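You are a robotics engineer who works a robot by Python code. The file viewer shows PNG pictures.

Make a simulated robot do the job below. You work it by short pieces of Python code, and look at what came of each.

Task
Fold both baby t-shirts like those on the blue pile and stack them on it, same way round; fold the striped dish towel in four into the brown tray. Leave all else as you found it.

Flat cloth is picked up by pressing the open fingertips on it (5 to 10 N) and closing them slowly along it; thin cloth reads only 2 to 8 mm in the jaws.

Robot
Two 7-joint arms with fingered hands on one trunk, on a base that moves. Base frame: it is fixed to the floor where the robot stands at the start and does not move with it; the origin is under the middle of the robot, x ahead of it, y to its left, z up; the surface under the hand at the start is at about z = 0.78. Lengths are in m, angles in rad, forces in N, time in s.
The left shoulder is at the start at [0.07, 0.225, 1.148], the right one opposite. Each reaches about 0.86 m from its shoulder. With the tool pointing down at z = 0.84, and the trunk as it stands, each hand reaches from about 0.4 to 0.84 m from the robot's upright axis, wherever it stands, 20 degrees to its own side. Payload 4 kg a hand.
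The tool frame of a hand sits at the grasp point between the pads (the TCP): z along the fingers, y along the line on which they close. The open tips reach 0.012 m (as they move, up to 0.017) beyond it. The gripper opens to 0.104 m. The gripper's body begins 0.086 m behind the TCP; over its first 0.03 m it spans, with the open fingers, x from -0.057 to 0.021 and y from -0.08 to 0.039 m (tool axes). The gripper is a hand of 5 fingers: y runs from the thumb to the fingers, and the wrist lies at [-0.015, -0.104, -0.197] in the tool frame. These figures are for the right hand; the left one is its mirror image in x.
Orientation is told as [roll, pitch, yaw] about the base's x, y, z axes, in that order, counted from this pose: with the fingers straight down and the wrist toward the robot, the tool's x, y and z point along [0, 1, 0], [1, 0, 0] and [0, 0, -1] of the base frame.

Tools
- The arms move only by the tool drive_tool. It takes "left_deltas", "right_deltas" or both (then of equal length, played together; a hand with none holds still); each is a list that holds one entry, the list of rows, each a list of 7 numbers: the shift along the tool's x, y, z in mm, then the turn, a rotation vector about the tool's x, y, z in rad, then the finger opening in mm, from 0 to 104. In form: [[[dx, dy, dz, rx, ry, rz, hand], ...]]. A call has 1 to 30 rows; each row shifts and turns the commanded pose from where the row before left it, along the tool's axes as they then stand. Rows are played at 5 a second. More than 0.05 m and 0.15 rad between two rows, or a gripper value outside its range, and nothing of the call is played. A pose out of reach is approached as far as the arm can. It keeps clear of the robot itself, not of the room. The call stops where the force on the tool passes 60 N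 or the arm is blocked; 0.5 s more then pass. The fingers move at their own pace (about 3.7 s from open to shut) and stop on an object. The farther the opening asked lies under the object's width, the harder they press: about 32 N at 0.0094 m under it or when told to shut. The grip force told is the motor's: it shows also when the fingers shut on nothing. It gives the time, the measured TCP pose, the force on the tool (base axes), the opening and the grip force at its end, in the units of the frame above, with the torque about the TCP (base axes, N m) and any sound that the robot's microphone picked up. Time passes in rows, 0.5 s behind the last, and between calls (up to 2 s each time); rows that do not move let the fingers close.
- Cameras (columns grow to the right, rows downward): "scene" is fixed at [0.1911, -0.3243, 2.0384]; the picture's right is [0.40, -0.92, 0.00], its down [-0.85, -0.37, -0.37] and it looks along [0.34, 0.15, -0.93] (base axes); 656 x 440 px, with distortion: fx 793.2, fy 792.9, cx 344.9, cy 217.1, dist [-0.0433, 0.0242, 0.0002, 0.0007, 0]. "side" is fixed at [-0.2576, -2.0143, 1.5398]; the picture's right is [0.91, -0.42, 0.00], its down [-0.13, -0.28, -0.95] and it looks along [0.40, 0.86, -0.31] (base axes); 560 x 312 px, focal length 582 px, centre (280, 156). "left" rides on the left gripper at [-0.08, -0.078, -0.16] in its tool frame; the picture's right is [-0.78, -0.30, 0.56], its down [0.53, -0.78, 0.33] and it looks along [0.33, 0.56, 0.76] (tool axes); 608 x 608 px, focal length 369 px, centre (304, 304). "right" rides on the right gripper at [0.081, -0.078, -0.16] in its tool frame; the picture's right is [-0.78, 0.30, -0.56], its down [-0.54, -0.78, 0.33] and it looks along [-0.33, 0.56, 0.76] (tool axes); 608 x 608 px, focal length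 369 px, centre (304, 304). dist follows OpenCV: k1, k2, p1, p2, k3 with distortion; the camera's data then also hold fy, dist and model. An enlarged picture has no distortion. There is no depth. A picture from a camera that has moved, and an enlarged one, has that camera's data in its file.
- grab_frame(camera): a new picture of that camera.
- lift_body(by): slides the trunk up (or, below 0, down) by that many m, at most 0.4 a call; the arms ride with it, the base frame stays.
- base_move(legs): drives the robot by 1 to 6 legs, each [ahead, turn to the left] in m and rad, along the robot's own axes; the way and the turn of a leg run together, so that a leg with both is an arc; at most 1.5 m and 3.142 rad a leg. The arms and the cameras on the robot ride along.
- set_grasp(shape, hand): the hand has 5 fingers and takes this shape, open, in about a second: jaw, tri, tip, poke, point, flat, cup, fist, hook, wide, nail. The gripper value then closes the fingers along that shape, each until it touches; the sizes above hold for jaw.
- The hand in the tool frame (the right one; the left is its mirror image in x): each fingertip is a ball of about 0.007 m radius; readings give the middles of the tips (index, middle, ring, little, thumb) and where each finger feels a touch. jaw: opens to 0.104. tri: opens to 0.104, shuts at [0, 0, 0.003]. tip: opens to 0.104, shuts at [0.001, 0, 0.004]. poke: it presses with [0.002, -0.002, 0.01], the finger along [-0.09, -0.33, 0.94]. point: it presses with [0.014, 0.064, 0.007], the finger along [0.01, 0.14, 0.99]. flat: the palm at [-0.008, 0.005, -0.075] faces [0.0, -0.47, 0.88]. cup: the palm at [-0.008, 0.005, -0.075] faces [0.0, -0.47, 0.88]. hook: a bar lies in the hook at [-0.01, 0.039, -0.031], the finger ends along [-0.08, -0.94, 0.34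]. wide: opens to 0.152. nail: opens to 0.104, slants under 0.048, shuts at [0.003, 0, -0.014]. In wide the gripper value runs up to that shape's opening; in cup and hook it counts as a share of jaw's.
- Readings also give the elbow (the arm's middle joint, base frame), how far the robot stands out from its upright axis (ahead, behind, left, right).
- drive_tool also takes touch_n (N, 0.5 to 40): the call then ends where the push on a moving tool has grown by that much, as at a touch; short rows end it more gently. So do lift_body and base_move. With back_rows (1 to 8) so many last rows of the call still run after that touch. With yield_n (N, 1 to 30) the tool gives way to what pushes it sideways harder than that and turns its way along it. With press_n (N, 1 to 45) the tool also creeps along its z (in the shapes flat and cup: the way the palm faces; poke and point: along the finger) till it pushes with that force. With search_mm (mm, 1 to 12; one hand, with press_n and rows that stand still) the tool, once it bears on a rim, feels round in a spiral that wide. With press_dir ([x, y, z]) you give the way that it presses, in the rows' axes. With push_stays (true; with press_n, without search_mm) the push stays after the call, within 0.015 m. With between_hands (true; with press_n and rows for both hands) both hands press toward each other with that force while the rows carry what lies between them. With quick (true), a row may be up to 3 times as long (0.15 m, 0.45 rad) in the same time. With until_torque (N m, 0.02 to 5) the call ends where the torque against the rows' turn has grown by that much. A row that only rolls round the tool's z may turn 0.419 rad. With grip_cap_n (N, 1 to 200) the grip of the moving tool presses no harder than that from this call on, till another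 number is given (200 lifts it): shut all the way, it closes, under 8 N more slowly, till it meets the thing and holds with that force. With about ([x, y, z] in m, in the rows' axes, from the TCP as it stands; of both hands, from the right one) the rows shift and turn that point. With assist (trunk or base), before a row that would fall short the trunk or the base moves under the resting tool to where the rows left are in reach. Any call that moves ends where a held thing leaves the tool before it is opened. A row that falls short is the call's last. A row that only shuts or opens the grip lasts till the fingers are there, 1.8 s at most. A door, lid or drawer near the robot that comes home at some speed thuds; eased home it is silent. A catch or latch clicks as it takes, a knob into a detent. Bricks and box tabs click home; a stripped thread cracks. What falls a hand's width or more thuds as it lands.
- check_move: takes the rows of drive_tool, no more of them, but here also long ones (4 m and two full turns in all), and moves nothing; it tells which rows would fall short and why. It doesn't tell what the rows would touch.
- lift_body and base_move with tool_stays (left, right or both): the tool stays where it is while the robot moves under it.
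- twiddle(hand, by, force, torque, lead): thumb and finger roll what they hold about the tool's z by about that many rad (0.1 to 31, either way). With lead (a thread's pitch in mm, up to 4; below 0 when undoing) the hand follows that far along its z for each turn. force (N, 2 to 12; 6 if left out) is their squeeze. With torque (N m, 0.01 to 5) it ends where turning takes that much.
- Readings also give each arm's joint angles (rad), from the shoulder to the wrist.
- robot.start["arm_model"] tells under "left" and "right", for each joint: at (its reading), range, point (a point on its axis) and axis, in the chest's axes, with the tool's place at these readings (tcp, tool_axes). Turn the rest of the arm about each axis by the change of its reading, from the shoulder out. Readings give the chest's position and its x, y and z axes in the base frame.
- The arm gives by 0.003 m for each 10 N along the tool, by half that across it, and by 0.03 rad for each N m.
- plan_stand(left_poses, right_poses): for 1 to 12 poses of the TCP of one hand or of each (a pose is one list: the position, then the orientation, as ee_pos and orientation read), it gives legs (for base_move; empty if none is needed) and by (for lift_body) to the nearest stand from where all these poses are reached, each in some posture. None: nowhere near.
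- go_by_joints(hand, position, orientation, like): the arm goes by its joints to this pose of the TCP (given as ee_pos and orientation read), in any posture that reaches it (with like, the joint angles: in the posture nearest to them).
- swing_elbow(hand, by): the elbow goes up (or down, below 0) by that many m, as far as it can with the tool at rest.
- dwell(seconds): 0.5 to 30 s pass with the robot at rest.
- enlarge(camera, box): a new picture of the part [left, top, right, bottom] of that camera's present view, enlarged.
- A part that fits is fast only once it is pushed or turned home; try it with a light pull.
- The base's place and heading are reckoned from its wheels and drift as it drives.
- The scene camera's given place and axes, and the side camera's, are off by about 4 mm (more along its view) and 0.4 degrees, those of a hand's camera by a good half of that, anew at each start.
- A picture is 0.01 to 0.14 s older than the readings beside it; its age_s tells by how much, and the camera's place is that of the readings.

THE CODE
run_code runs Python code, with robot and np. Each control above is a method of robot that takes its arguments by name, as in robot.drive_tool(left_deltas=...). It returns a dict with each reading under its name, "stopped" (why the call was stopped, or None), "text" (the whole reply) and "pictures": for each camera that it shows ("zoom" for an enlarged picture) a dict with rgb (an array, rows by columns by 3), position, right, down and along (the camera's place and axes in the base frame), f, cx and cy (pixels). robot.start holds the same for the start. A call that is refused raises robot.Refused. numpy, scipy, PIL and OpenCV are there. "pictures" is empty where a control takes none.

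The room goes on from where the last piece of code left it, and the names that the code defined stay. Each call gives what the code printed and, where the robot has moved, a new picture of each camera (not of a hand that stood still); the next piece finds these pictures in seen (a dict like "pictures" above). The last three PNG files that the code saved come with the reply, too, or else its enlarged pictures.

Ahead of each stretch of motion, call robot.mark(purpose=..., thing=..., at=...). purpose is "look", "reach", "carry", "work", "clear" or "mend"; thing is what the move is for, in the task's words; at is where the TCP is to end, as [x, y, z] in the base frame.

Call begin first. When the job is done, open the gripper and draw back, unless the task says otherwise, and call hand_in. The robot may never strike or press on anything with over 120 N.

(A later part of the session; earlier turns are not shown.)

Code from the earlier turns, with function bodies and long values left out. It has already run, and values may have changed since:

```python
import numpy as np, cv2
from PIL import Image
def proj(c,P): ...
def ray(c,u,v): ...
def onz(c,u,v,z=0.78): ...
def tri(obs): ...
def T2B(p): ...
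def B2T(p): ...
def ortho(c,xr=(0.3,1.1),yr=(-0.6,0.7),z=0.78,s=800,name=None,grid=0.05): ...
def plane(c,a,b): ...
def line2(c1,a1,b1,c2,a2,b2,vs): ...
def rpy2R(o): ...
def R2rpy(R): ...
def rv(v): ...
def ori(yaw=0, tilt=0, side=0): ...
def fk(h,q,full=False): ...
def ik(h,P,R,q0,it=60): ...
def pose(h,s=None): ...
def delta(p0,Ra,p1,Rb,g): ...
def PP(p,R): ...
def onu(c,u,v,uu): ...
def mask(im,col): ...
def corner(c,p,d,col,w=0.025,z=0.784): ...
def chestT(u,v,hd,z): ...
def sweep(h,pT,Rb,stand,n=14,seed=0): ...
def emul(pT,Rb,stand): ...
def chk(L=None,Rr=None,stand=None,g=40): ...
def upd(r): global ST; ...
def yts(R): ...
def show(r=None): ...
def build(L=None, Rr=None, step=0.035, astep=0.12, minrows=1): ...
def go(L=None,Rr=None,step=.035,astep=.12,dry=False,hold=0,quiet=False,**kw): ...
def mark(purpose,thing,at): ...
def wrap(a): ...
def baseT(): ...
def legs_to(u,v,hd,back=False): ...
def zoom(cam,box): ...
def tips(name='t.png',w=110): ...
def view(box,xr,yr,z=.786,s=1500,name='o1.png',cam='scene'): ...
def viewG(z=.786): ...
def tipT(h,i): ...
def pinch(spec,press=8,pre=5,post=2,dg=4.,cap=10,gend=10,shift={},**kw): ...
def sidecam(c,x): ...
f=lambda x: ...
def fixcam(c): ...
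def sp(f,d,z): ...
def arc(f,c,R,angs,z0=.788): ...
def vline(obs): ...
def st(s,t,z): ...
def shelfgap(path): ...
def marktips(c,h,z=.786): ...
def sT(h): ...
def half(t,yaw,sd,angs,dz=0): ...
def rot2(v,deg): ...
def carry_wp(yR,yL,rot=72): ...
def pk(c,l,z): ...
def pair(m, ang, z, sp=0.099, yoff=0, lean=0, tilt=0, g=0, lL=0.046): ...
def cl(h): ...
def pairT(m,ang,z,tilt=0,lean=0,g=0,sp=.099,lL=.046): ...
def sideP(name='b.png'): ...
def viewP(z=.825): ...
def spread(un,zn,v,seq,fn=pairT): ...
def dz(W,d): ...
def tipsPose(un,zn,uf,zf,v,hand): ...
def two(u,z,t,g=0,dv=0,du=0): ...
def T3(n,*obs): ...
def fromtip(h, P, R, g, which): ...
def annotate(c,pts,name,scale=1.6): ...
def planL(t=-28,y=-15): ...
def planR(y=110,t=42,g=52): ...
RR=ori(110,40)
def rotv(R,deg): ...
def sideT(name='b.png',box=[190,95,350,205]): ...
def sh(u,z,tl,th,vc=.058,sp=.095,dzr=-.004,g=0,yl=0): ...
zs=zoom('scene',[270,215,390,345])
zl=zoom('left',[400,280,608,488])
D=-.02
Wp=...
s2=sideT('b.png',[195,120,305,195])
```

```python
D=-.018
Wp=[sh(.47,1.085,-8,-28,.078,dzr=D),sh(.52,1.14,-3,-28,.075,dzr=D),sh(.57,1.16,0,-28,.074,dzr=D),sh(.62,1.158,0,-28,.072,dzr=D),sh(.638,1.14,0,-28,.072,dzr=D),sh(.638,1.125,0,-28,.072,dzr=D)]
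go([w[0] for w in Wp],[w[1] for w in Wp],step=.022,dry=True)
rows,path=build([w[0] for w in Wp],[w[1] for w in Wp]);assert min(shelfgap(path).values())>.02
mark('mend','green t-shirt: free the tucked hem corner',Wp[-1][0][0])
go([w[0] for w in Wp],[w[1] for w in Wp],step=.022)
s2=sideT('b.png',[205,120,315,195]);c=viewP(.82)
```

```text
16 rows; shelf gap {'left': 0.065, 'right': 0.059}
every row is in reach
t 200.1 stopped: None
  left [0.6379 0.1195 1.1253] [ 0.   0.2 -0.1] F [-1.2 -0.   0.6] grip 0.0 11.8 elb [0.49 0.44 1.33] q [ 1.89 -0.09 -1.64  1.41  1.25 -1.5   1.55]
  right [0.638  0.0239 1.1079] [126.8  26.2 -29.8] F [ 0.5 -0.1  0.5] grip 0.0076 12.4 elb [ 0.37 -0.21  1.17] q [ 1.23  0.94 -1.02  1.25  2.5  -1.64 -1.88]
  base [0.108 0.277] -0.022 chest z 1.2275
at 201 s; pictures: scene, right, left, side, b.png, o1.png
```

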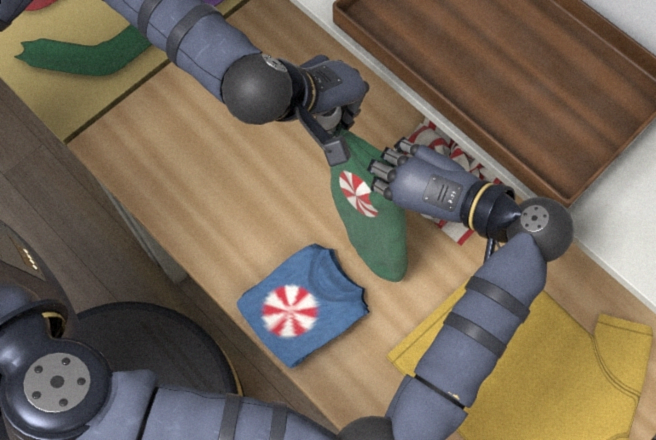

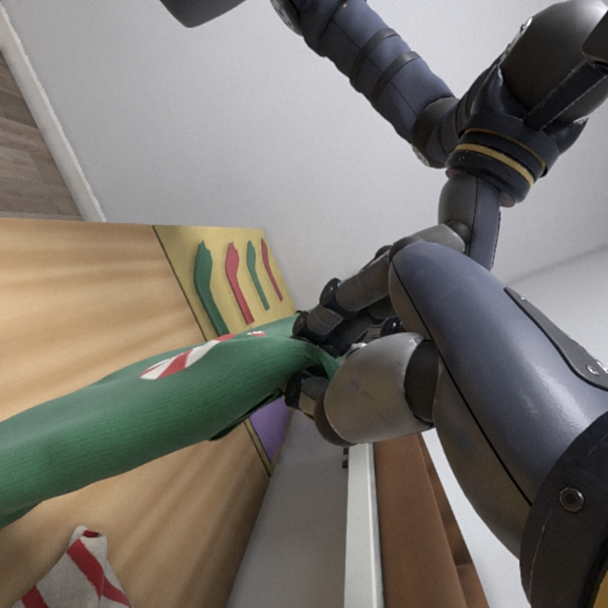

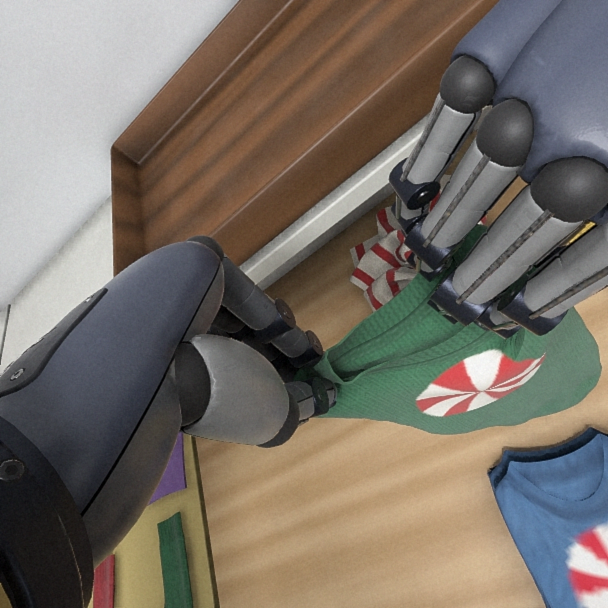

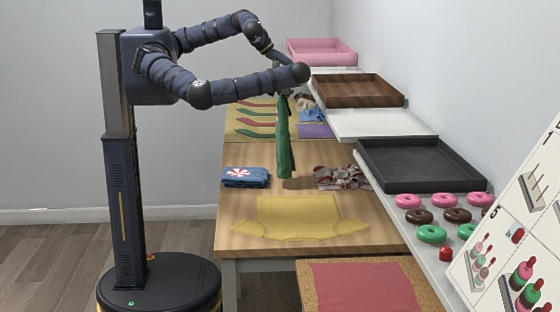

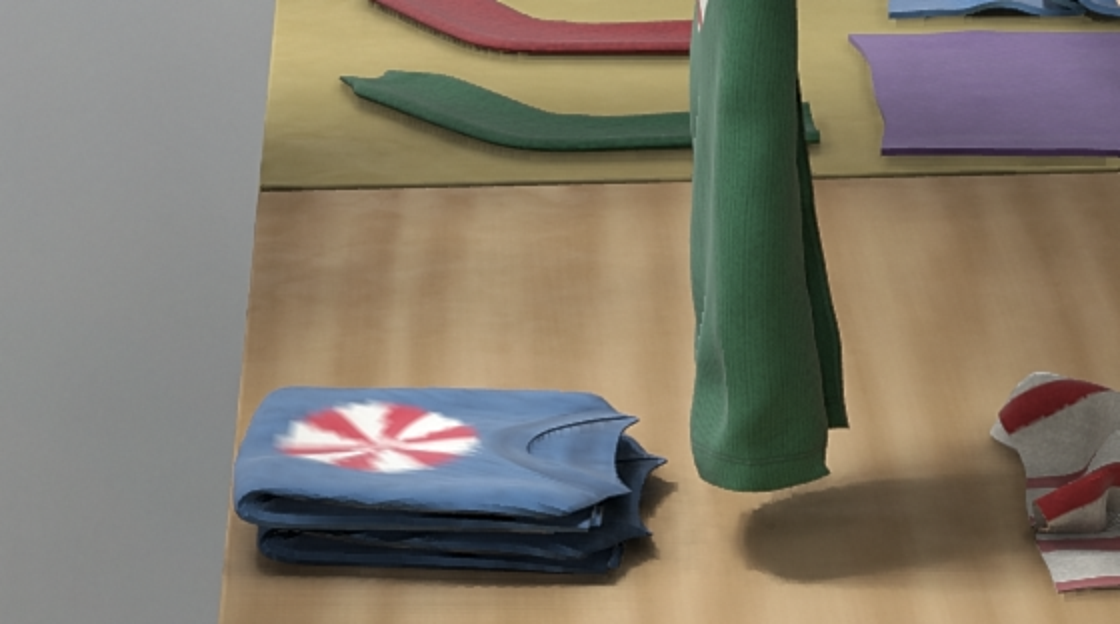

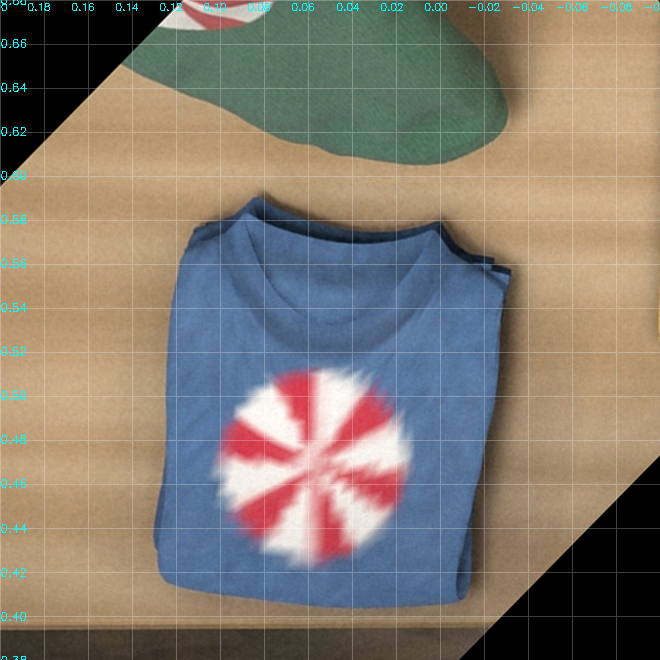

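```python
def sh(u,z,tl,th,vc=.058,sp=.095,dzr=-.018,g=0,yl=0,dur=0):
    return ([u,vc+sp/2,z],ori(yl,tl),g),([u+dur,vc-sp/2,z+dzr],rotv(RR,th),g)
Wp=[sh(.625,1.102,0,-28,.073),sh(.56,1.082,-2,-28,.075),sh(.49,1.052,-7,-28,.079,dur=.003),sh(.445,1.032,-12,-28,.083,dur=.005)]
go([w[0] for w in Wp],[w[1] for w in Wp],step=.018,dry=True)
mark('mend','green t-shirt: lay its lower half on the blue pile',Wp[-1][0][0])
go([w[0] for w in Wp],[w[1] for w in Wp],step=.018)
s2=sideT('b.png',[195,120,305,195]);c=viewP(.82)
```

```text
14 rows; shelf gap {'left': 0.069, 'right': 0.061}
every row is in reach
t 204.8 stopped: None
  left [0.4449 0.1309 1.0327] [  0.2 -12.    0.4] F [-1.4 -1.2 -0.3] grip 0.0 11.9 elb [0.51 0.43 1.27] q [ 1.71 -0.14 -1.6   1.89  1.3  -1.69  2.03]
  right [0.449  0.0359 1.0144] [126.4  26.5 -29.2] F [ 4.1 -1.1  2.4] grip 0.0076 11.5 elb [ 0.21 -0.28  1.2 ] q [ 0.78  1.48 -1.05  1.99  2.66 -1.23 -2.17]
  base [0.108 0.277] -0.022 chest z 1.227
at 205 s; pictures: scene, right, left, side, b.png, o1.png
```

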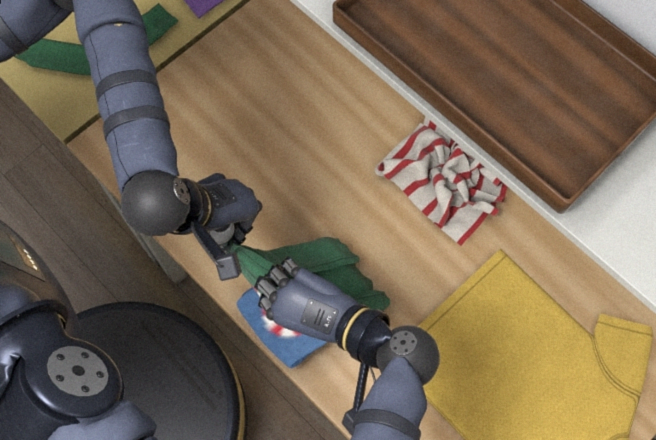

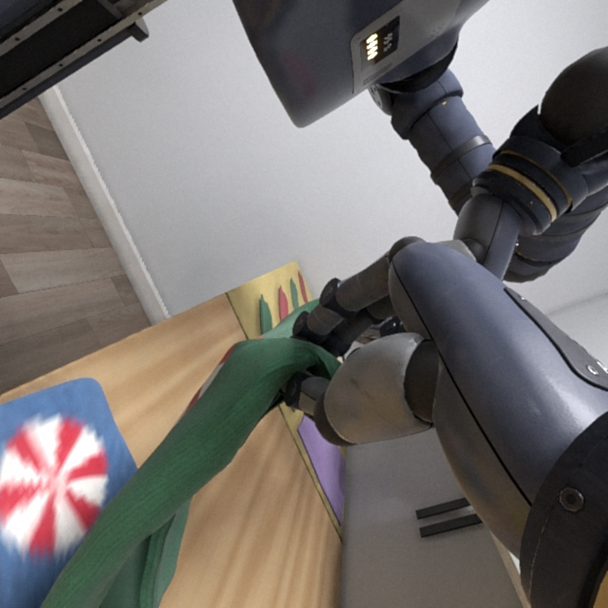

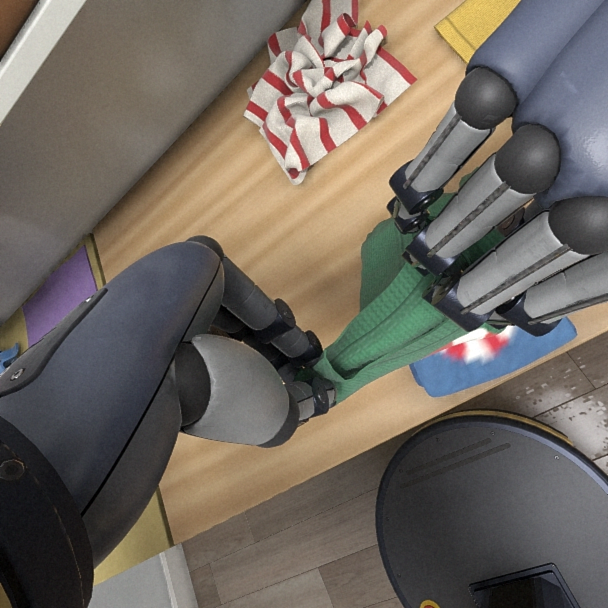

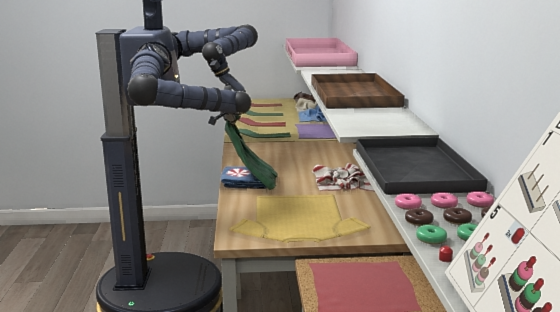

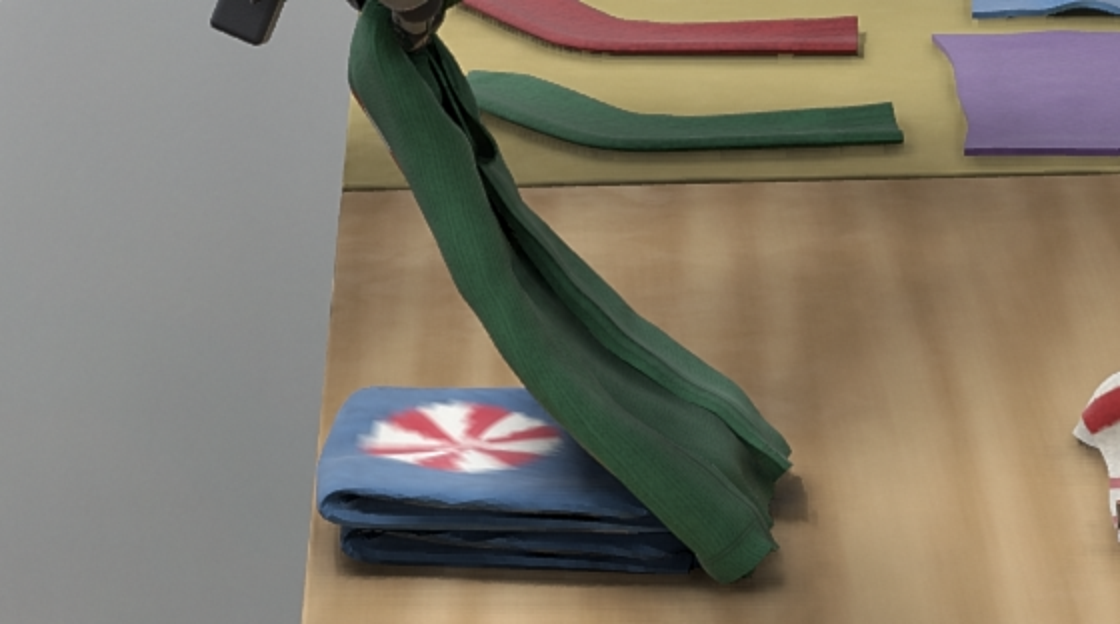

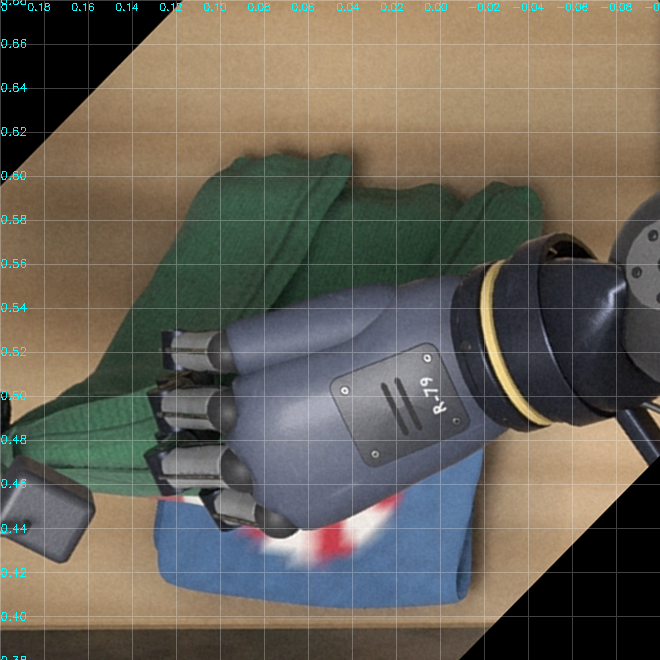

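```python
Wp=[sh(.41,1.018,-12,-28,.085,dur=.005),sh(.378,.995,-12,-28,.087,dur=.005)]
go([w[0] for w in Wp],[w[1] for w in Wp],step=.012,dry=True)
mark('mend','green t-shirt: lay its lower half on the blue pile',Wp[-1][0][0])
go([w[0] for w in Wp],[w[1] for w in Wp],step=.012)
s2=sideT('b.png',[195,120,305,195]);c=viewP(.82)
```

```text
8 rows; shelf gap {'left': 0.252, 'right': 0.232}
every row is in reach
t 207.4 stopped: None
  left [0.3773 0.1344 0.9954] [ -0.3 -12.3  -0. ] F [-1.1 -1.3  0.5] grip 0.0 11.7 elb [0.5  0.4  1.25] q [ 1.64 -0.23 -1.66  2.02  1.26 -1.72  2.26]
  right [0.3829 0.0396 0.9768] [126.6  26.6 -29.8] F [ 0.2 -1.9  1.3] grip 0.0076 12.2 elb [ 0.17 -0.28  1.23] q [ 0.64  1.63 -1.16  2.14  2.7  -1.1  -2.42]
  base [0.108 0.277] -0.022 chest z 1.227
at 208 s; pictures: scene, right, left, side, b.png, o1.png
```

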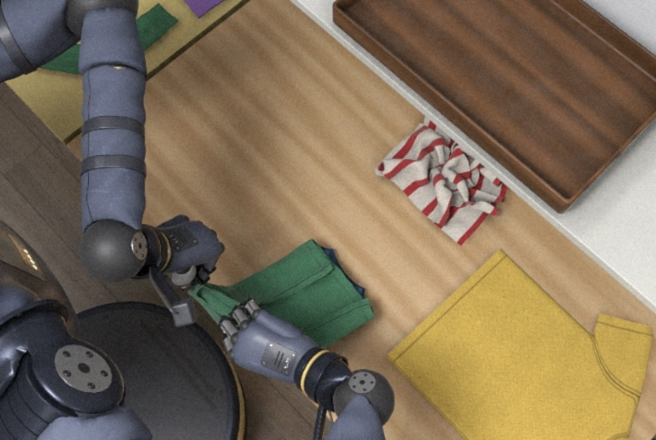

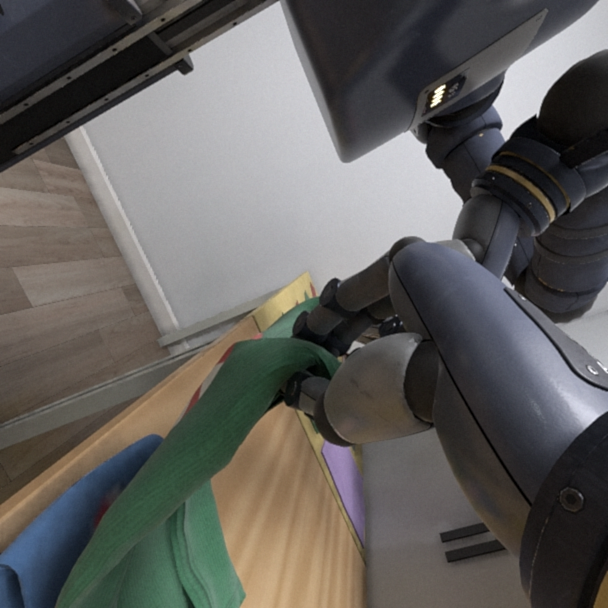

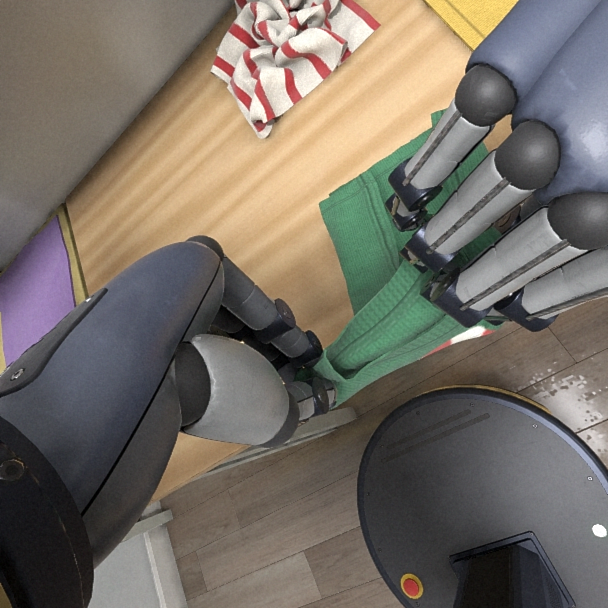

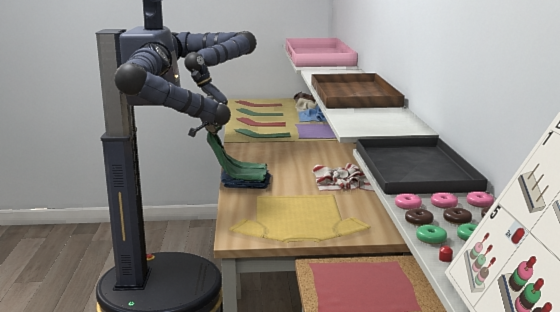

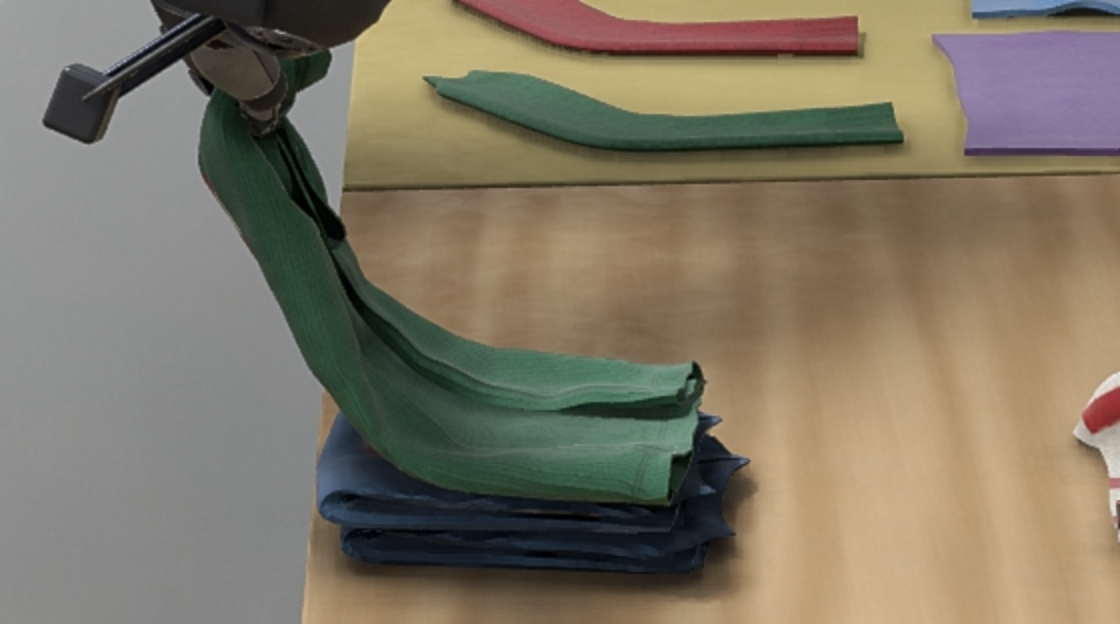

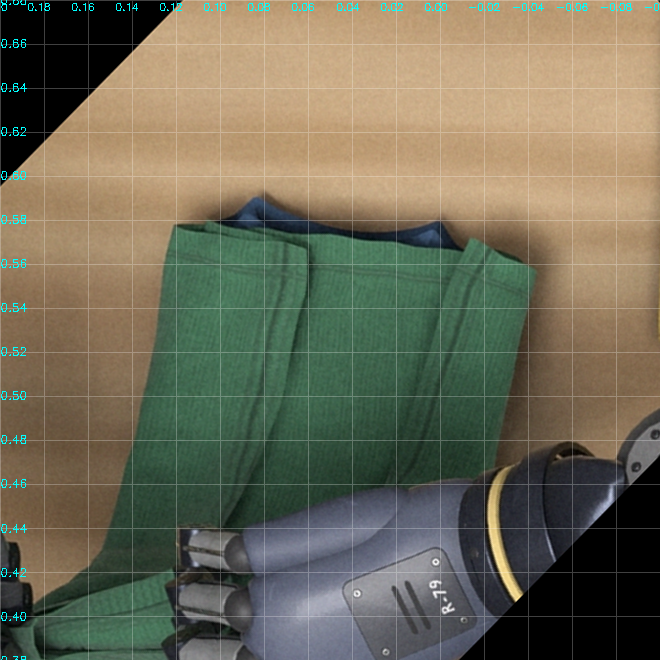

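```python
def arcW(a,r,tl,th,vc,sp=.095,dr=.018,cu=.42,cz=.825,tw=-.008):
    c_,s_=np.cos(np.radians(a)),np.sin(np.radians(a))
    return ([cu+r*c_,vc+sp/2,cz+r*s_],ori(-5*(1-s_),tl),0),([cu+(r-dr)*c_+tw*(1-s_),vc-sp/2,cz+(r-dr)*s_+.004*(1-s_)],rotv(RR,th),0)
Wp=[arcW(104,.155,-12,-28,.083),arcW(88,.149,-12,-24,.079),arcW(70,.146,-15,-18,.074),arcW(52,.143,-20,-12,.069),arcW(35,.140,-24,-6,.064),arcW(20,.137,-28,0,.061)]
for w in Wp:print(np.round(w[0][0],3),np.round(w[1][0],3))
go([w[0] for w in Wp],[w[1] for w in Wp],step=.017,dry=True)
mark('work','green t-shirt: fold the top half over',Wp[-1][0][0])
go([w[0] for w in Wp],[w[1] for w in Wp],step=.017)
s2=sideP();c=viewP(.83)
```

```text
[0.383 0.13  0.975] [0.387 0.036 0.958]
[0.425 0.126 0.974] [0.425 0.032 0.956]
[0.47  0.122 0.962] [0.463 0.026 0.946]
[0.508 0.116 0.938] [0.495 0.022 0.924]
[0.535 0.112 0.905] [0.517 0.016 0.897]
[0.549 0.108 0.872] [0.527 0.013 0.868]
17 rows; shelf gap {'left': 0.149, 'right': 0.142}
every row is in reach
t 211.4 stopped: None
  left [0.5495 0.1084 0.8721] [ -3.3 -27.9  -0.3] F [-2.7 -2.5  1.8] grip 0.0 11.8 elb [0.49 0.43 1.13] q [ 1.26 -0.14 -1.6   1.26  1.11 -1.46  1.4 ]
  right [0.5273 0.0142 0.8685] [110.   39.8   0.2] F [-0.7 -0.2  3.8] grip 0.0076 12.0 elb [ 0.33 -0.2   1.09] q [ 0.82  0.92 -1.22  1.13  2.56 -1.64 -2.02]
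  base [0.108 0.277] -0.02 chest z 1.2266
at 211 s; pictures: scene, right, left, side, b.png, o1.png
```

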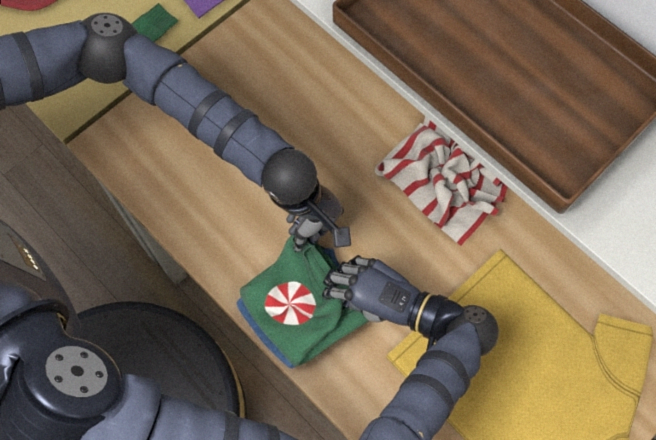

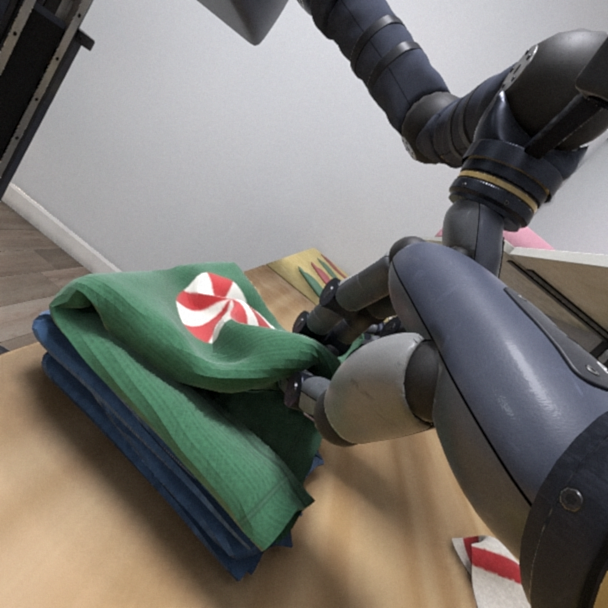

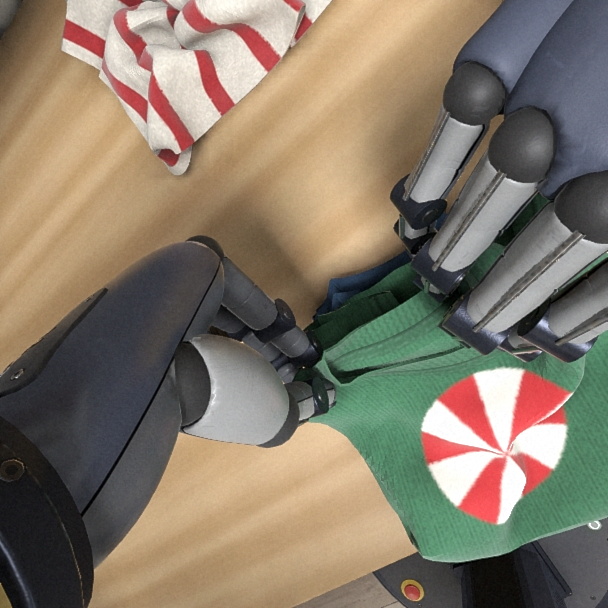

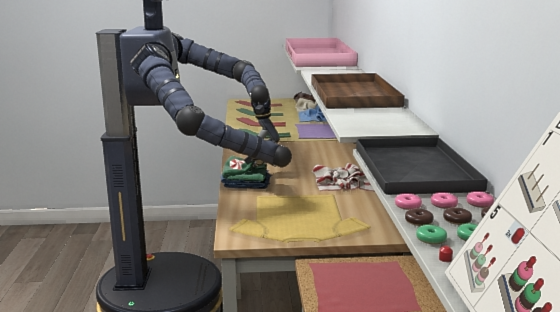

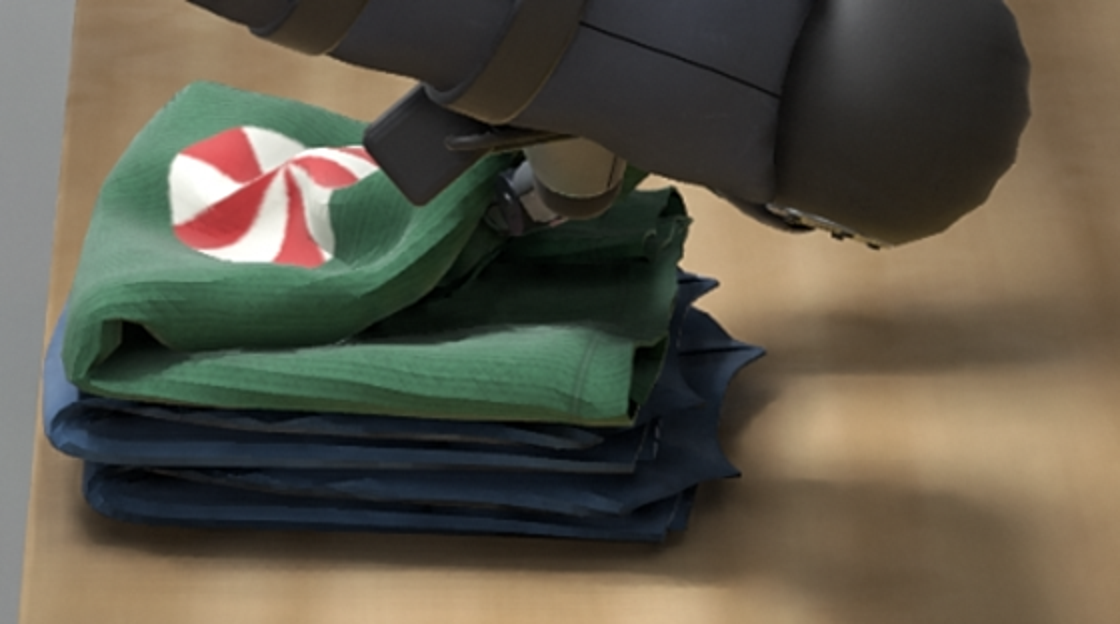

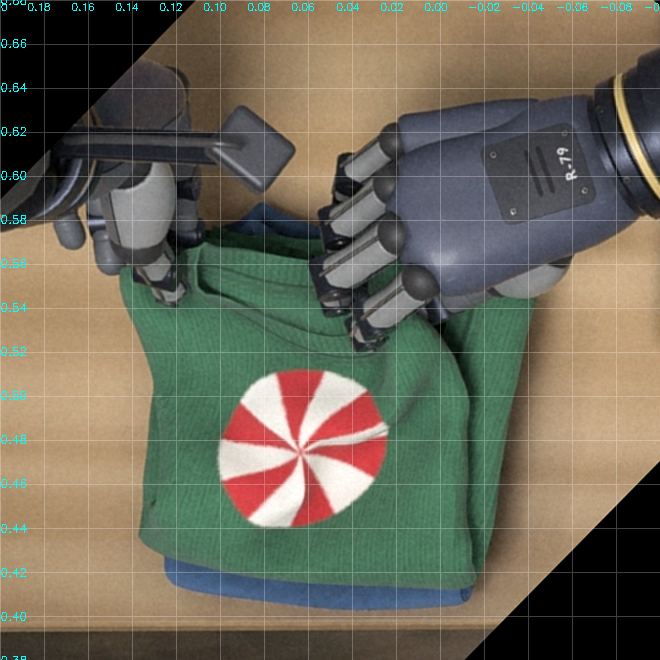

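```python
L=[([.552,.099,.853],ori(-5,-28),0)];W=[([.538,.001,.852],RR,0)]
mark('work','green t-shirt: lay the shoulders down',L[-1][0])
go(L,W,step=.008)
s2=sideP();c=viewP(.84);a,b=tips(w=130)
```

```text
t 212.5 stopped: None
  left [0.5524 0.0988 0.8536] [ -5.2 -27.9  -0.1] F [-2.4 -0.7  2.1] grip 0.0 11.3 elb [0.49 0.42 1.12] q [ 1.23 -0.18 -1.62  1.18  1.1  -1.42  1.34]
  right [5.369e-01 8.000e-04 8.522e-01] [1.101e+02 3.970e+01 1.000e-01] F [0.9 1.5 2.2] grip 0.0076 12.2 elb [ 0.34 -0.19  1.08] q [ 0.83  0.86 -1.22  0.99  2.54 -1.71 -2.07]
  base [0.108 0.277] -0.02 chest z 1.2266
at 213 s; pictures: scene, right, left, side, b.png, o1.png, t.png
```

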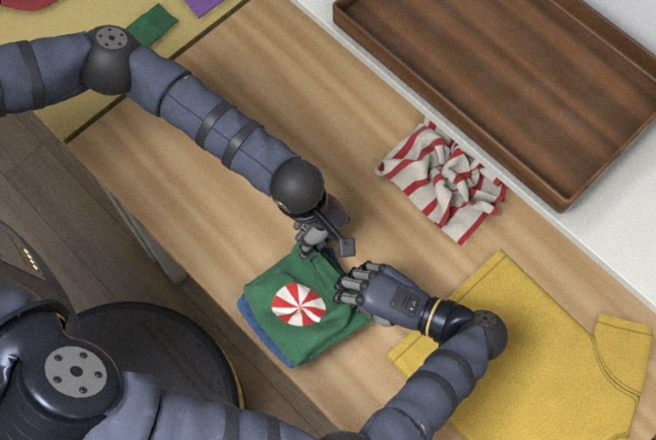

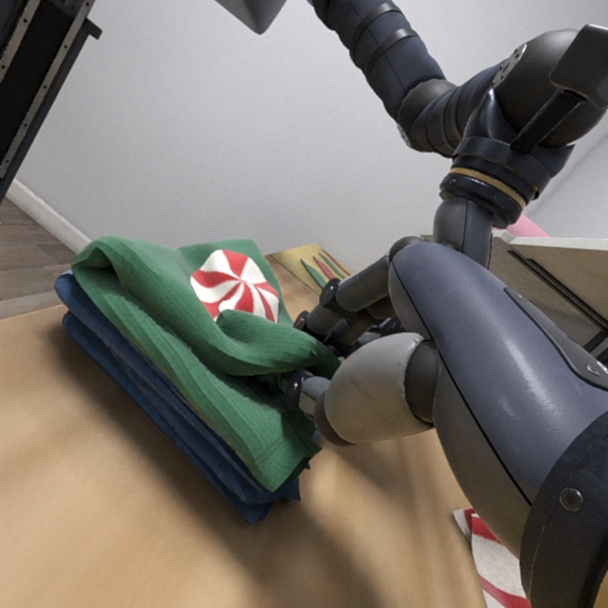

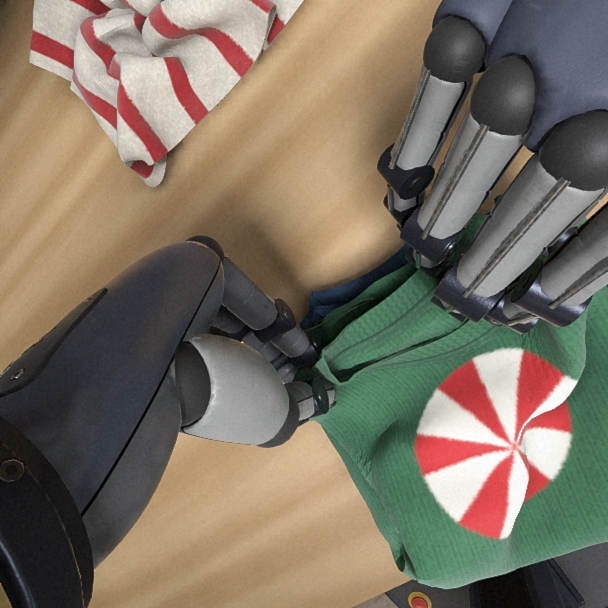

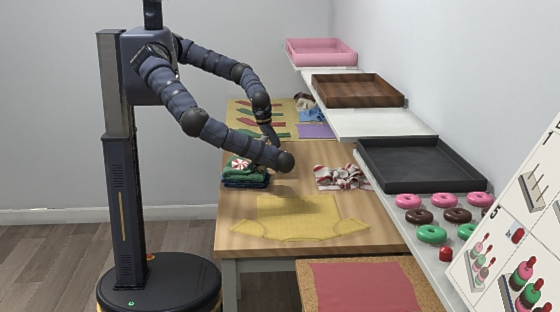

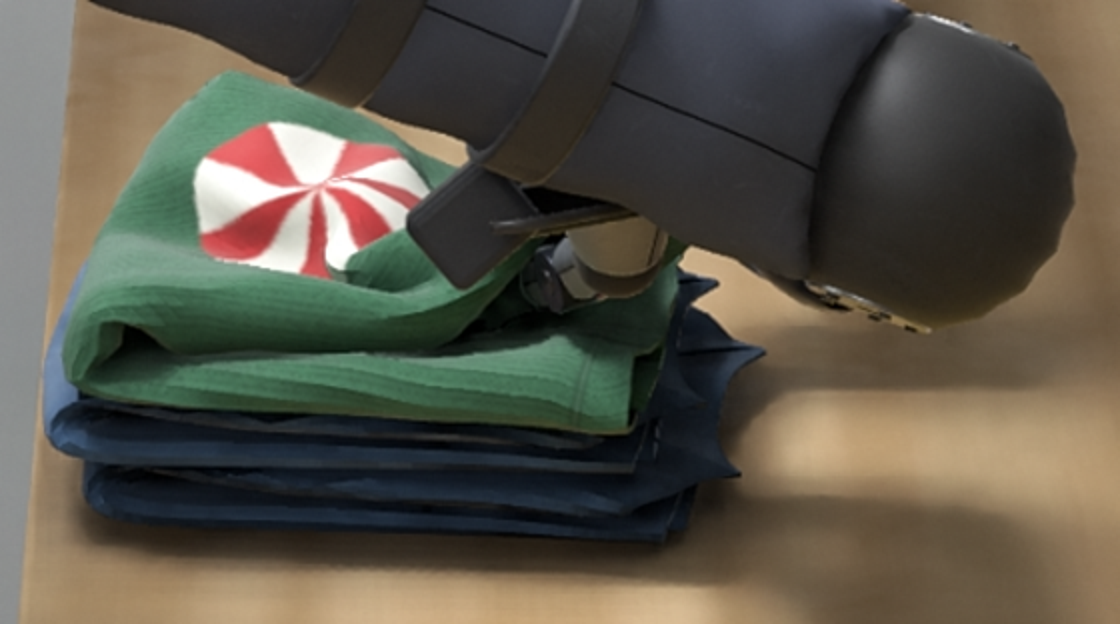

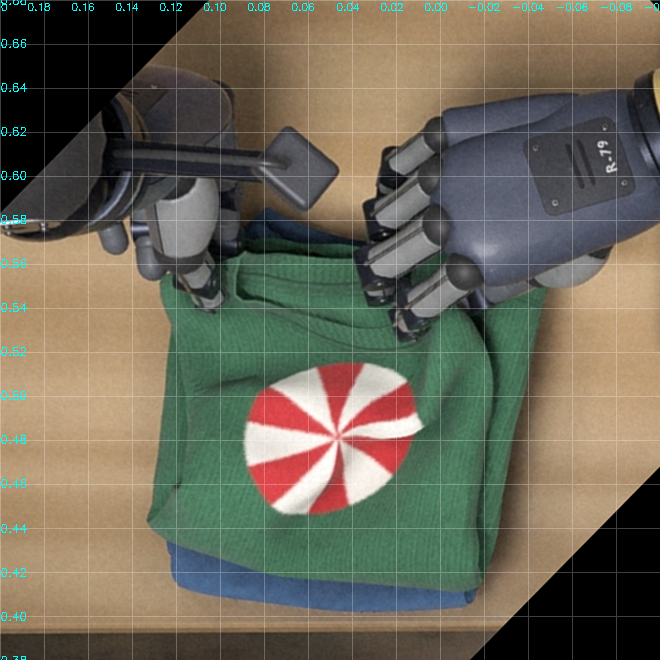

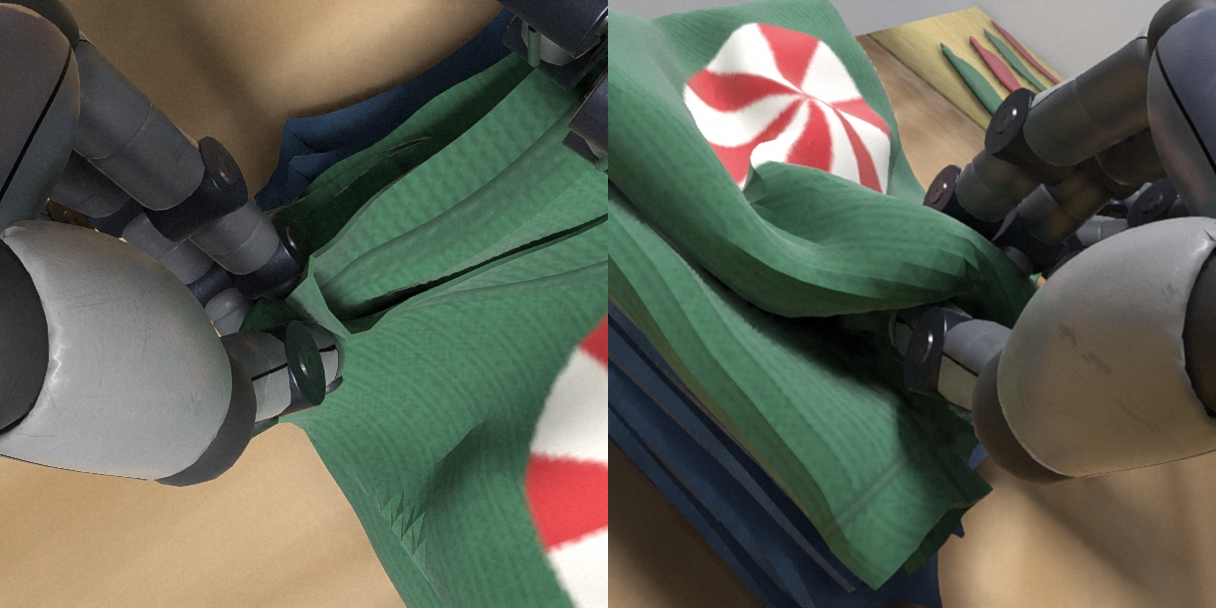

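```python
RLf=ori(-5,-28)
Lf=np.array(B2T(pose('left')[0]))+B2T(RLf@np.array([0,.007,.0035]));Rt=np.array(B2T(pose('right')[0]))+B2T(RR@np.array([0,-.007,.0035]))
print(Lf,Rt)
L=[fromtip('left',Lf+d,RLf,g,1) for d,g in(([-.001,0,0],6),([-.002,0,0],12),([-.002,0,0],18),([0,0,0],24),([.008,0,0],24),([.018,0,.001],24),([.03,0,.004],24),([.045,.005,.02],24),([.05,.015,.05],24))]
W=[fromtip('right',Rt+d,RR,g,-1) for d,g in(([0,0,0],12),([0,0,0],17),([0,0,0],22),([0,-.003,0],27),([.002,-.012,0],30),([.004,-.024,0],30),([.006,-.036,.002],30),([.006,-.055,.015],30),([0,-.07,.04],30))]
go(L,W,dry=True)
mark('clear','green t-shirt',L[-1][0])
go(L,W)
s2=sideP();c=viewP(.835)
```

```text
[0.55689112 0.09843968 0.84722338] [ 0.53796489 -0.00212292  0.84501933]
9 rows; shelf gap {'left': 0.096, 'right': 0.122}
every row is in reach
t 215.0 stopped: None
  left [0.5914 0.1149 0.9089] [ -4.8 -28.   -0. ] F [-2.4 -0.8  0.6] grip 0.0231 0.1 elb [0.5  0.43 1.15] q [ 1.31 -0.15 -1.52  1.15  1.16 -1.49  1.24]
  right [ 0.5336 -0.0593  0.9009] [110.   40.4  -0.2] F [ 1.2 -2.9  1.6] grip 0.0304 0.1 elb [ 0.33 -0.21  1.1 ] q [ 0.88  0.96 -1.19  0.96  2.57 -1.85 -2.05]
  base [0.108 0.277] -0.02 chest z 1.2269
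at 215 s; pictures: scene, right, left, side, b.png, o1.png
```

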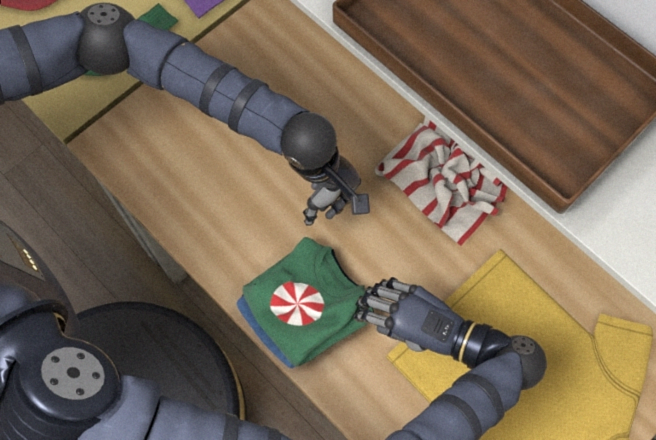

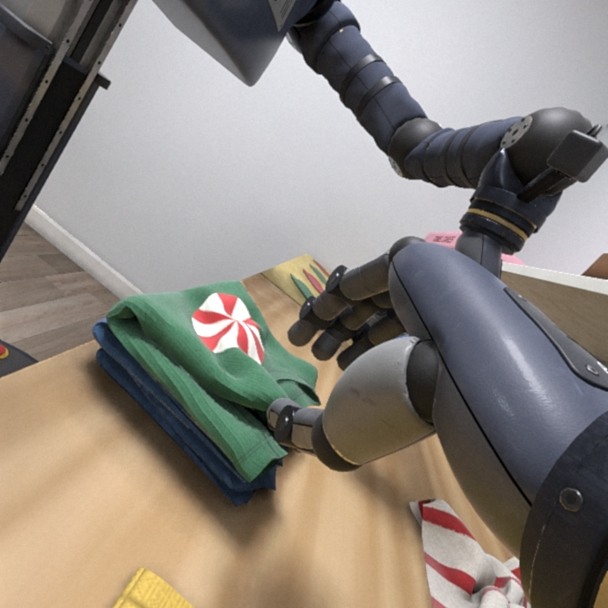

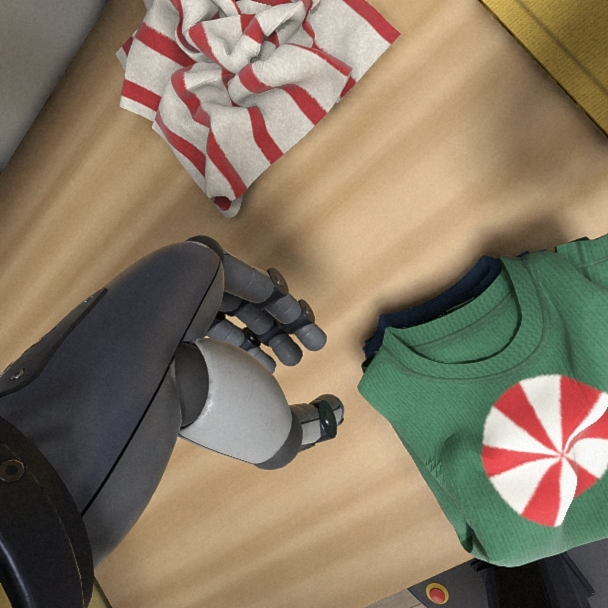

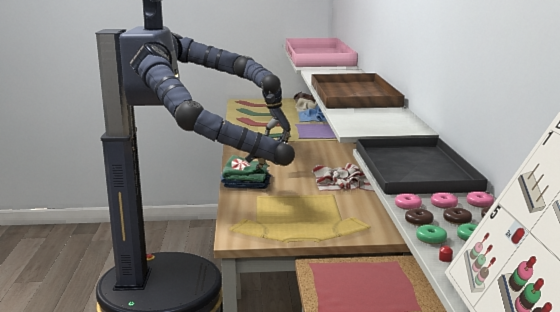

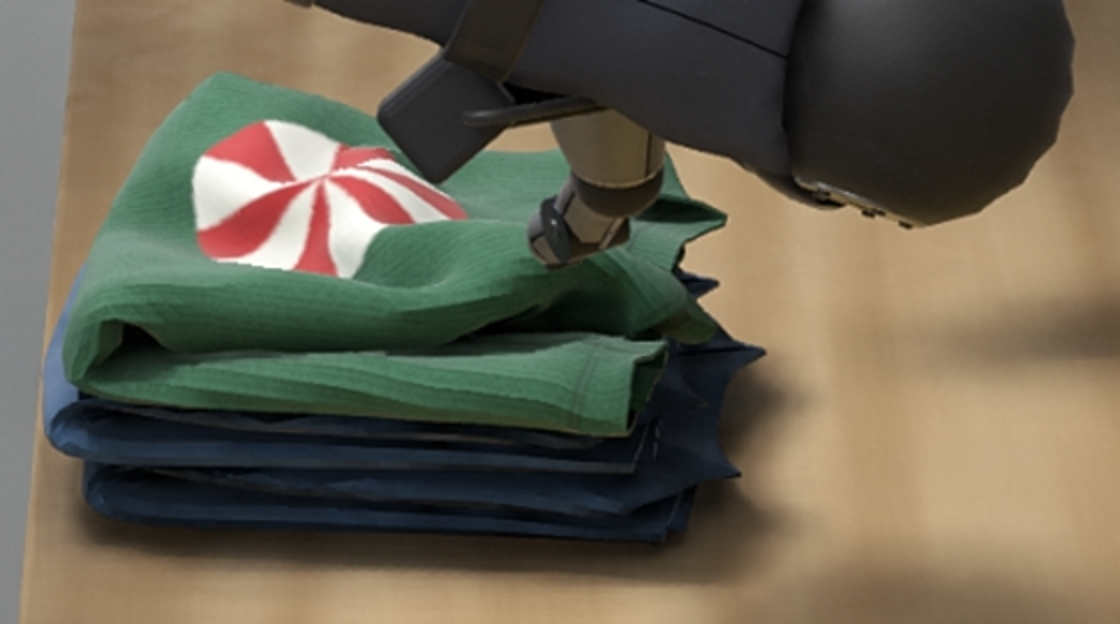

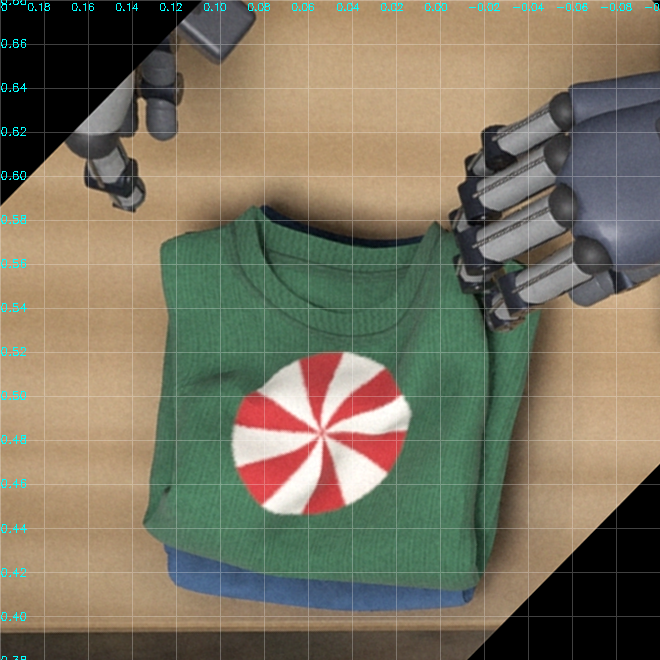

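```python
print([ (j['range']) for j in robot.start['arm_model']['right']['joints']] if 'joints' in robot.start['arm_model']['right'] else robot.start['arm_model']['right'])
def palm(h,P,R,g=104):
    sx=1 if h=='right' else -1
    return (list(np.array(P)-B2T(R@np.array([-.008*sx,.005,-.075]))),R,g)
Rf=ori(-85,28)
L=[palm('left',(.52,.13,.96),ori(-45,5)),palm('left',(.455,.105,.90),Rf),palm('left',(.455,.105,.835),Rf)]
for y,t in((45,30),(30,30),(55,35),(20,25)):
    W=[([.46,-.09,.89],ori(85,36),0),([.385,-.06,.85],ori(y,t),0),([.375,-.04,.83],ori(y,t),0)]
    print(y,t);go(L,W,dry=True,astep=.14,step=.04)
    W=W[:2]+[([.372,.035,.802],ori(y,t),0),([.415,.025,.802],ori(y,t),0)]
    print(chk(None,W))
```

```text
{'at': [0.21729, 1.96472, -0.19373, 2.26963, 1.44007, -0.84928, 0.79709], 'range': [[-1.15192, 2.96706], [-0.40143, 2.56563], [-2.56563, 2.56563], [0.03491, 2.51327], [-2.86234, 2.86234], [-2.00713, 2.00713], [-3.00197, 3.00197]], 'point': [[0.0698, -0.1548, 0.0001], [0.0698, -0.2248, 0.0001], [0.0617, -0.3162, 0.0372], [0.0625, -0.531, 0.1246], [0.155, -0.4927, 0.1098], [0.327, -0.3795, 0.0651], [0.3601, -0.3794, 0.0211]], 'axis': [[0.0, -1.0, 0.0002], [-0.9765, 0.0, -0.2157], [-0.0828, -0.9233, 0.375], [-0.0074, 0.3768, 0.9263], [0.8162, 0.5375, -0.2121], [0.5719, -0.6989, 0.4296], [0.6011, 0.0007, -0.7991]], 'slides': [False, False, False, False, False, False, False], 'tcp': [0.4313, -0.3643, -0.1322], 'tool_axes': [[-0.0003, 1.0, 0.0006], [1.0, 0.0003, -0.0008], [-0.0008, 0.0006, -1.0]]}
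45 30
15 rows; shelf gap {'left': 0.117, 'right': 0.142}
every row is in reach
every row is in reach
30 30
16 rows; shelf gap {'left': 0.117, 'right': 0.142}
every row is in reach
every row is in reach
55 35
15 rows; shelf gap {'left': 0.117, 'right': 0.142}
every row is in reach
every row is in reach
20 25
18 rows; shelf gap {'left': 0.117, 'right': 0.142}
every row is in reach
every row is in reach
at 215 s; pictures: scene, side
```

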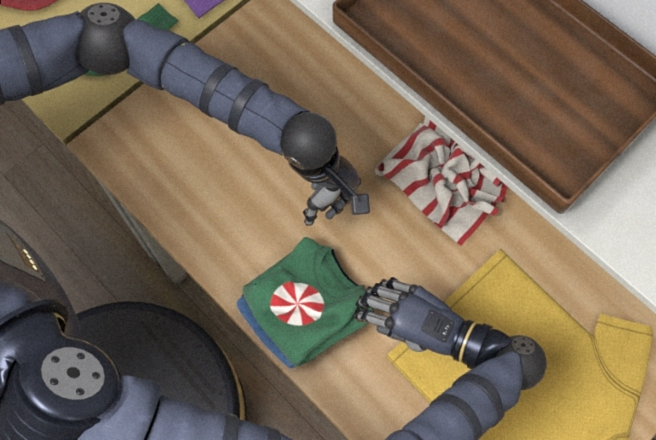

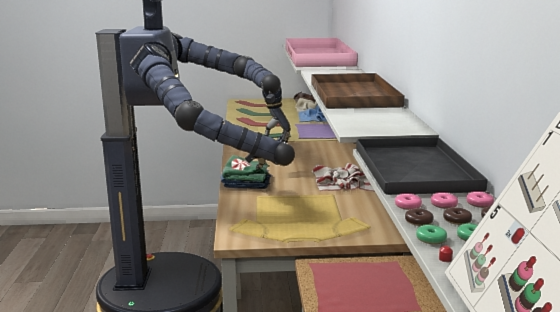

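```python
Rp=ori(8,33)
W=[([.47,-.09,.895],ori(80,36),14),([.385,-.05,.86],ori(40,34),14),([.362,.03,.83],ori(15,33),14),fromtip('right',(.384,.060,.803),Rp,14,1)]
L=[palm('left',(.60,.14,.975),ori(-20,-15)),palm('left',(.55,.17,.96),ori(-50,6)),palm('left',(.50,.19,.94),ori(-75,21)),palm('left',(.485,.19,.93),Rf)]
go(L,W,dry=True,astep=.14,step=.04)
print(chk(None,W+[fromtip('right',(.424,.049,.803),Rp,14,1)]))
print(np.round([w[0] for w in L],3))
```

```text
15 rows; shelf gap {'left': 0.108, 'right': 0.157}
every row is in reach
every row is in reach
[[0.574 0.141 0.904]
 [0.546 0.163 0.885]
 [0.498 0.166 0.868]
 [0.48  0.159 0.861]]
at 215 s; pictures: scene, side
```

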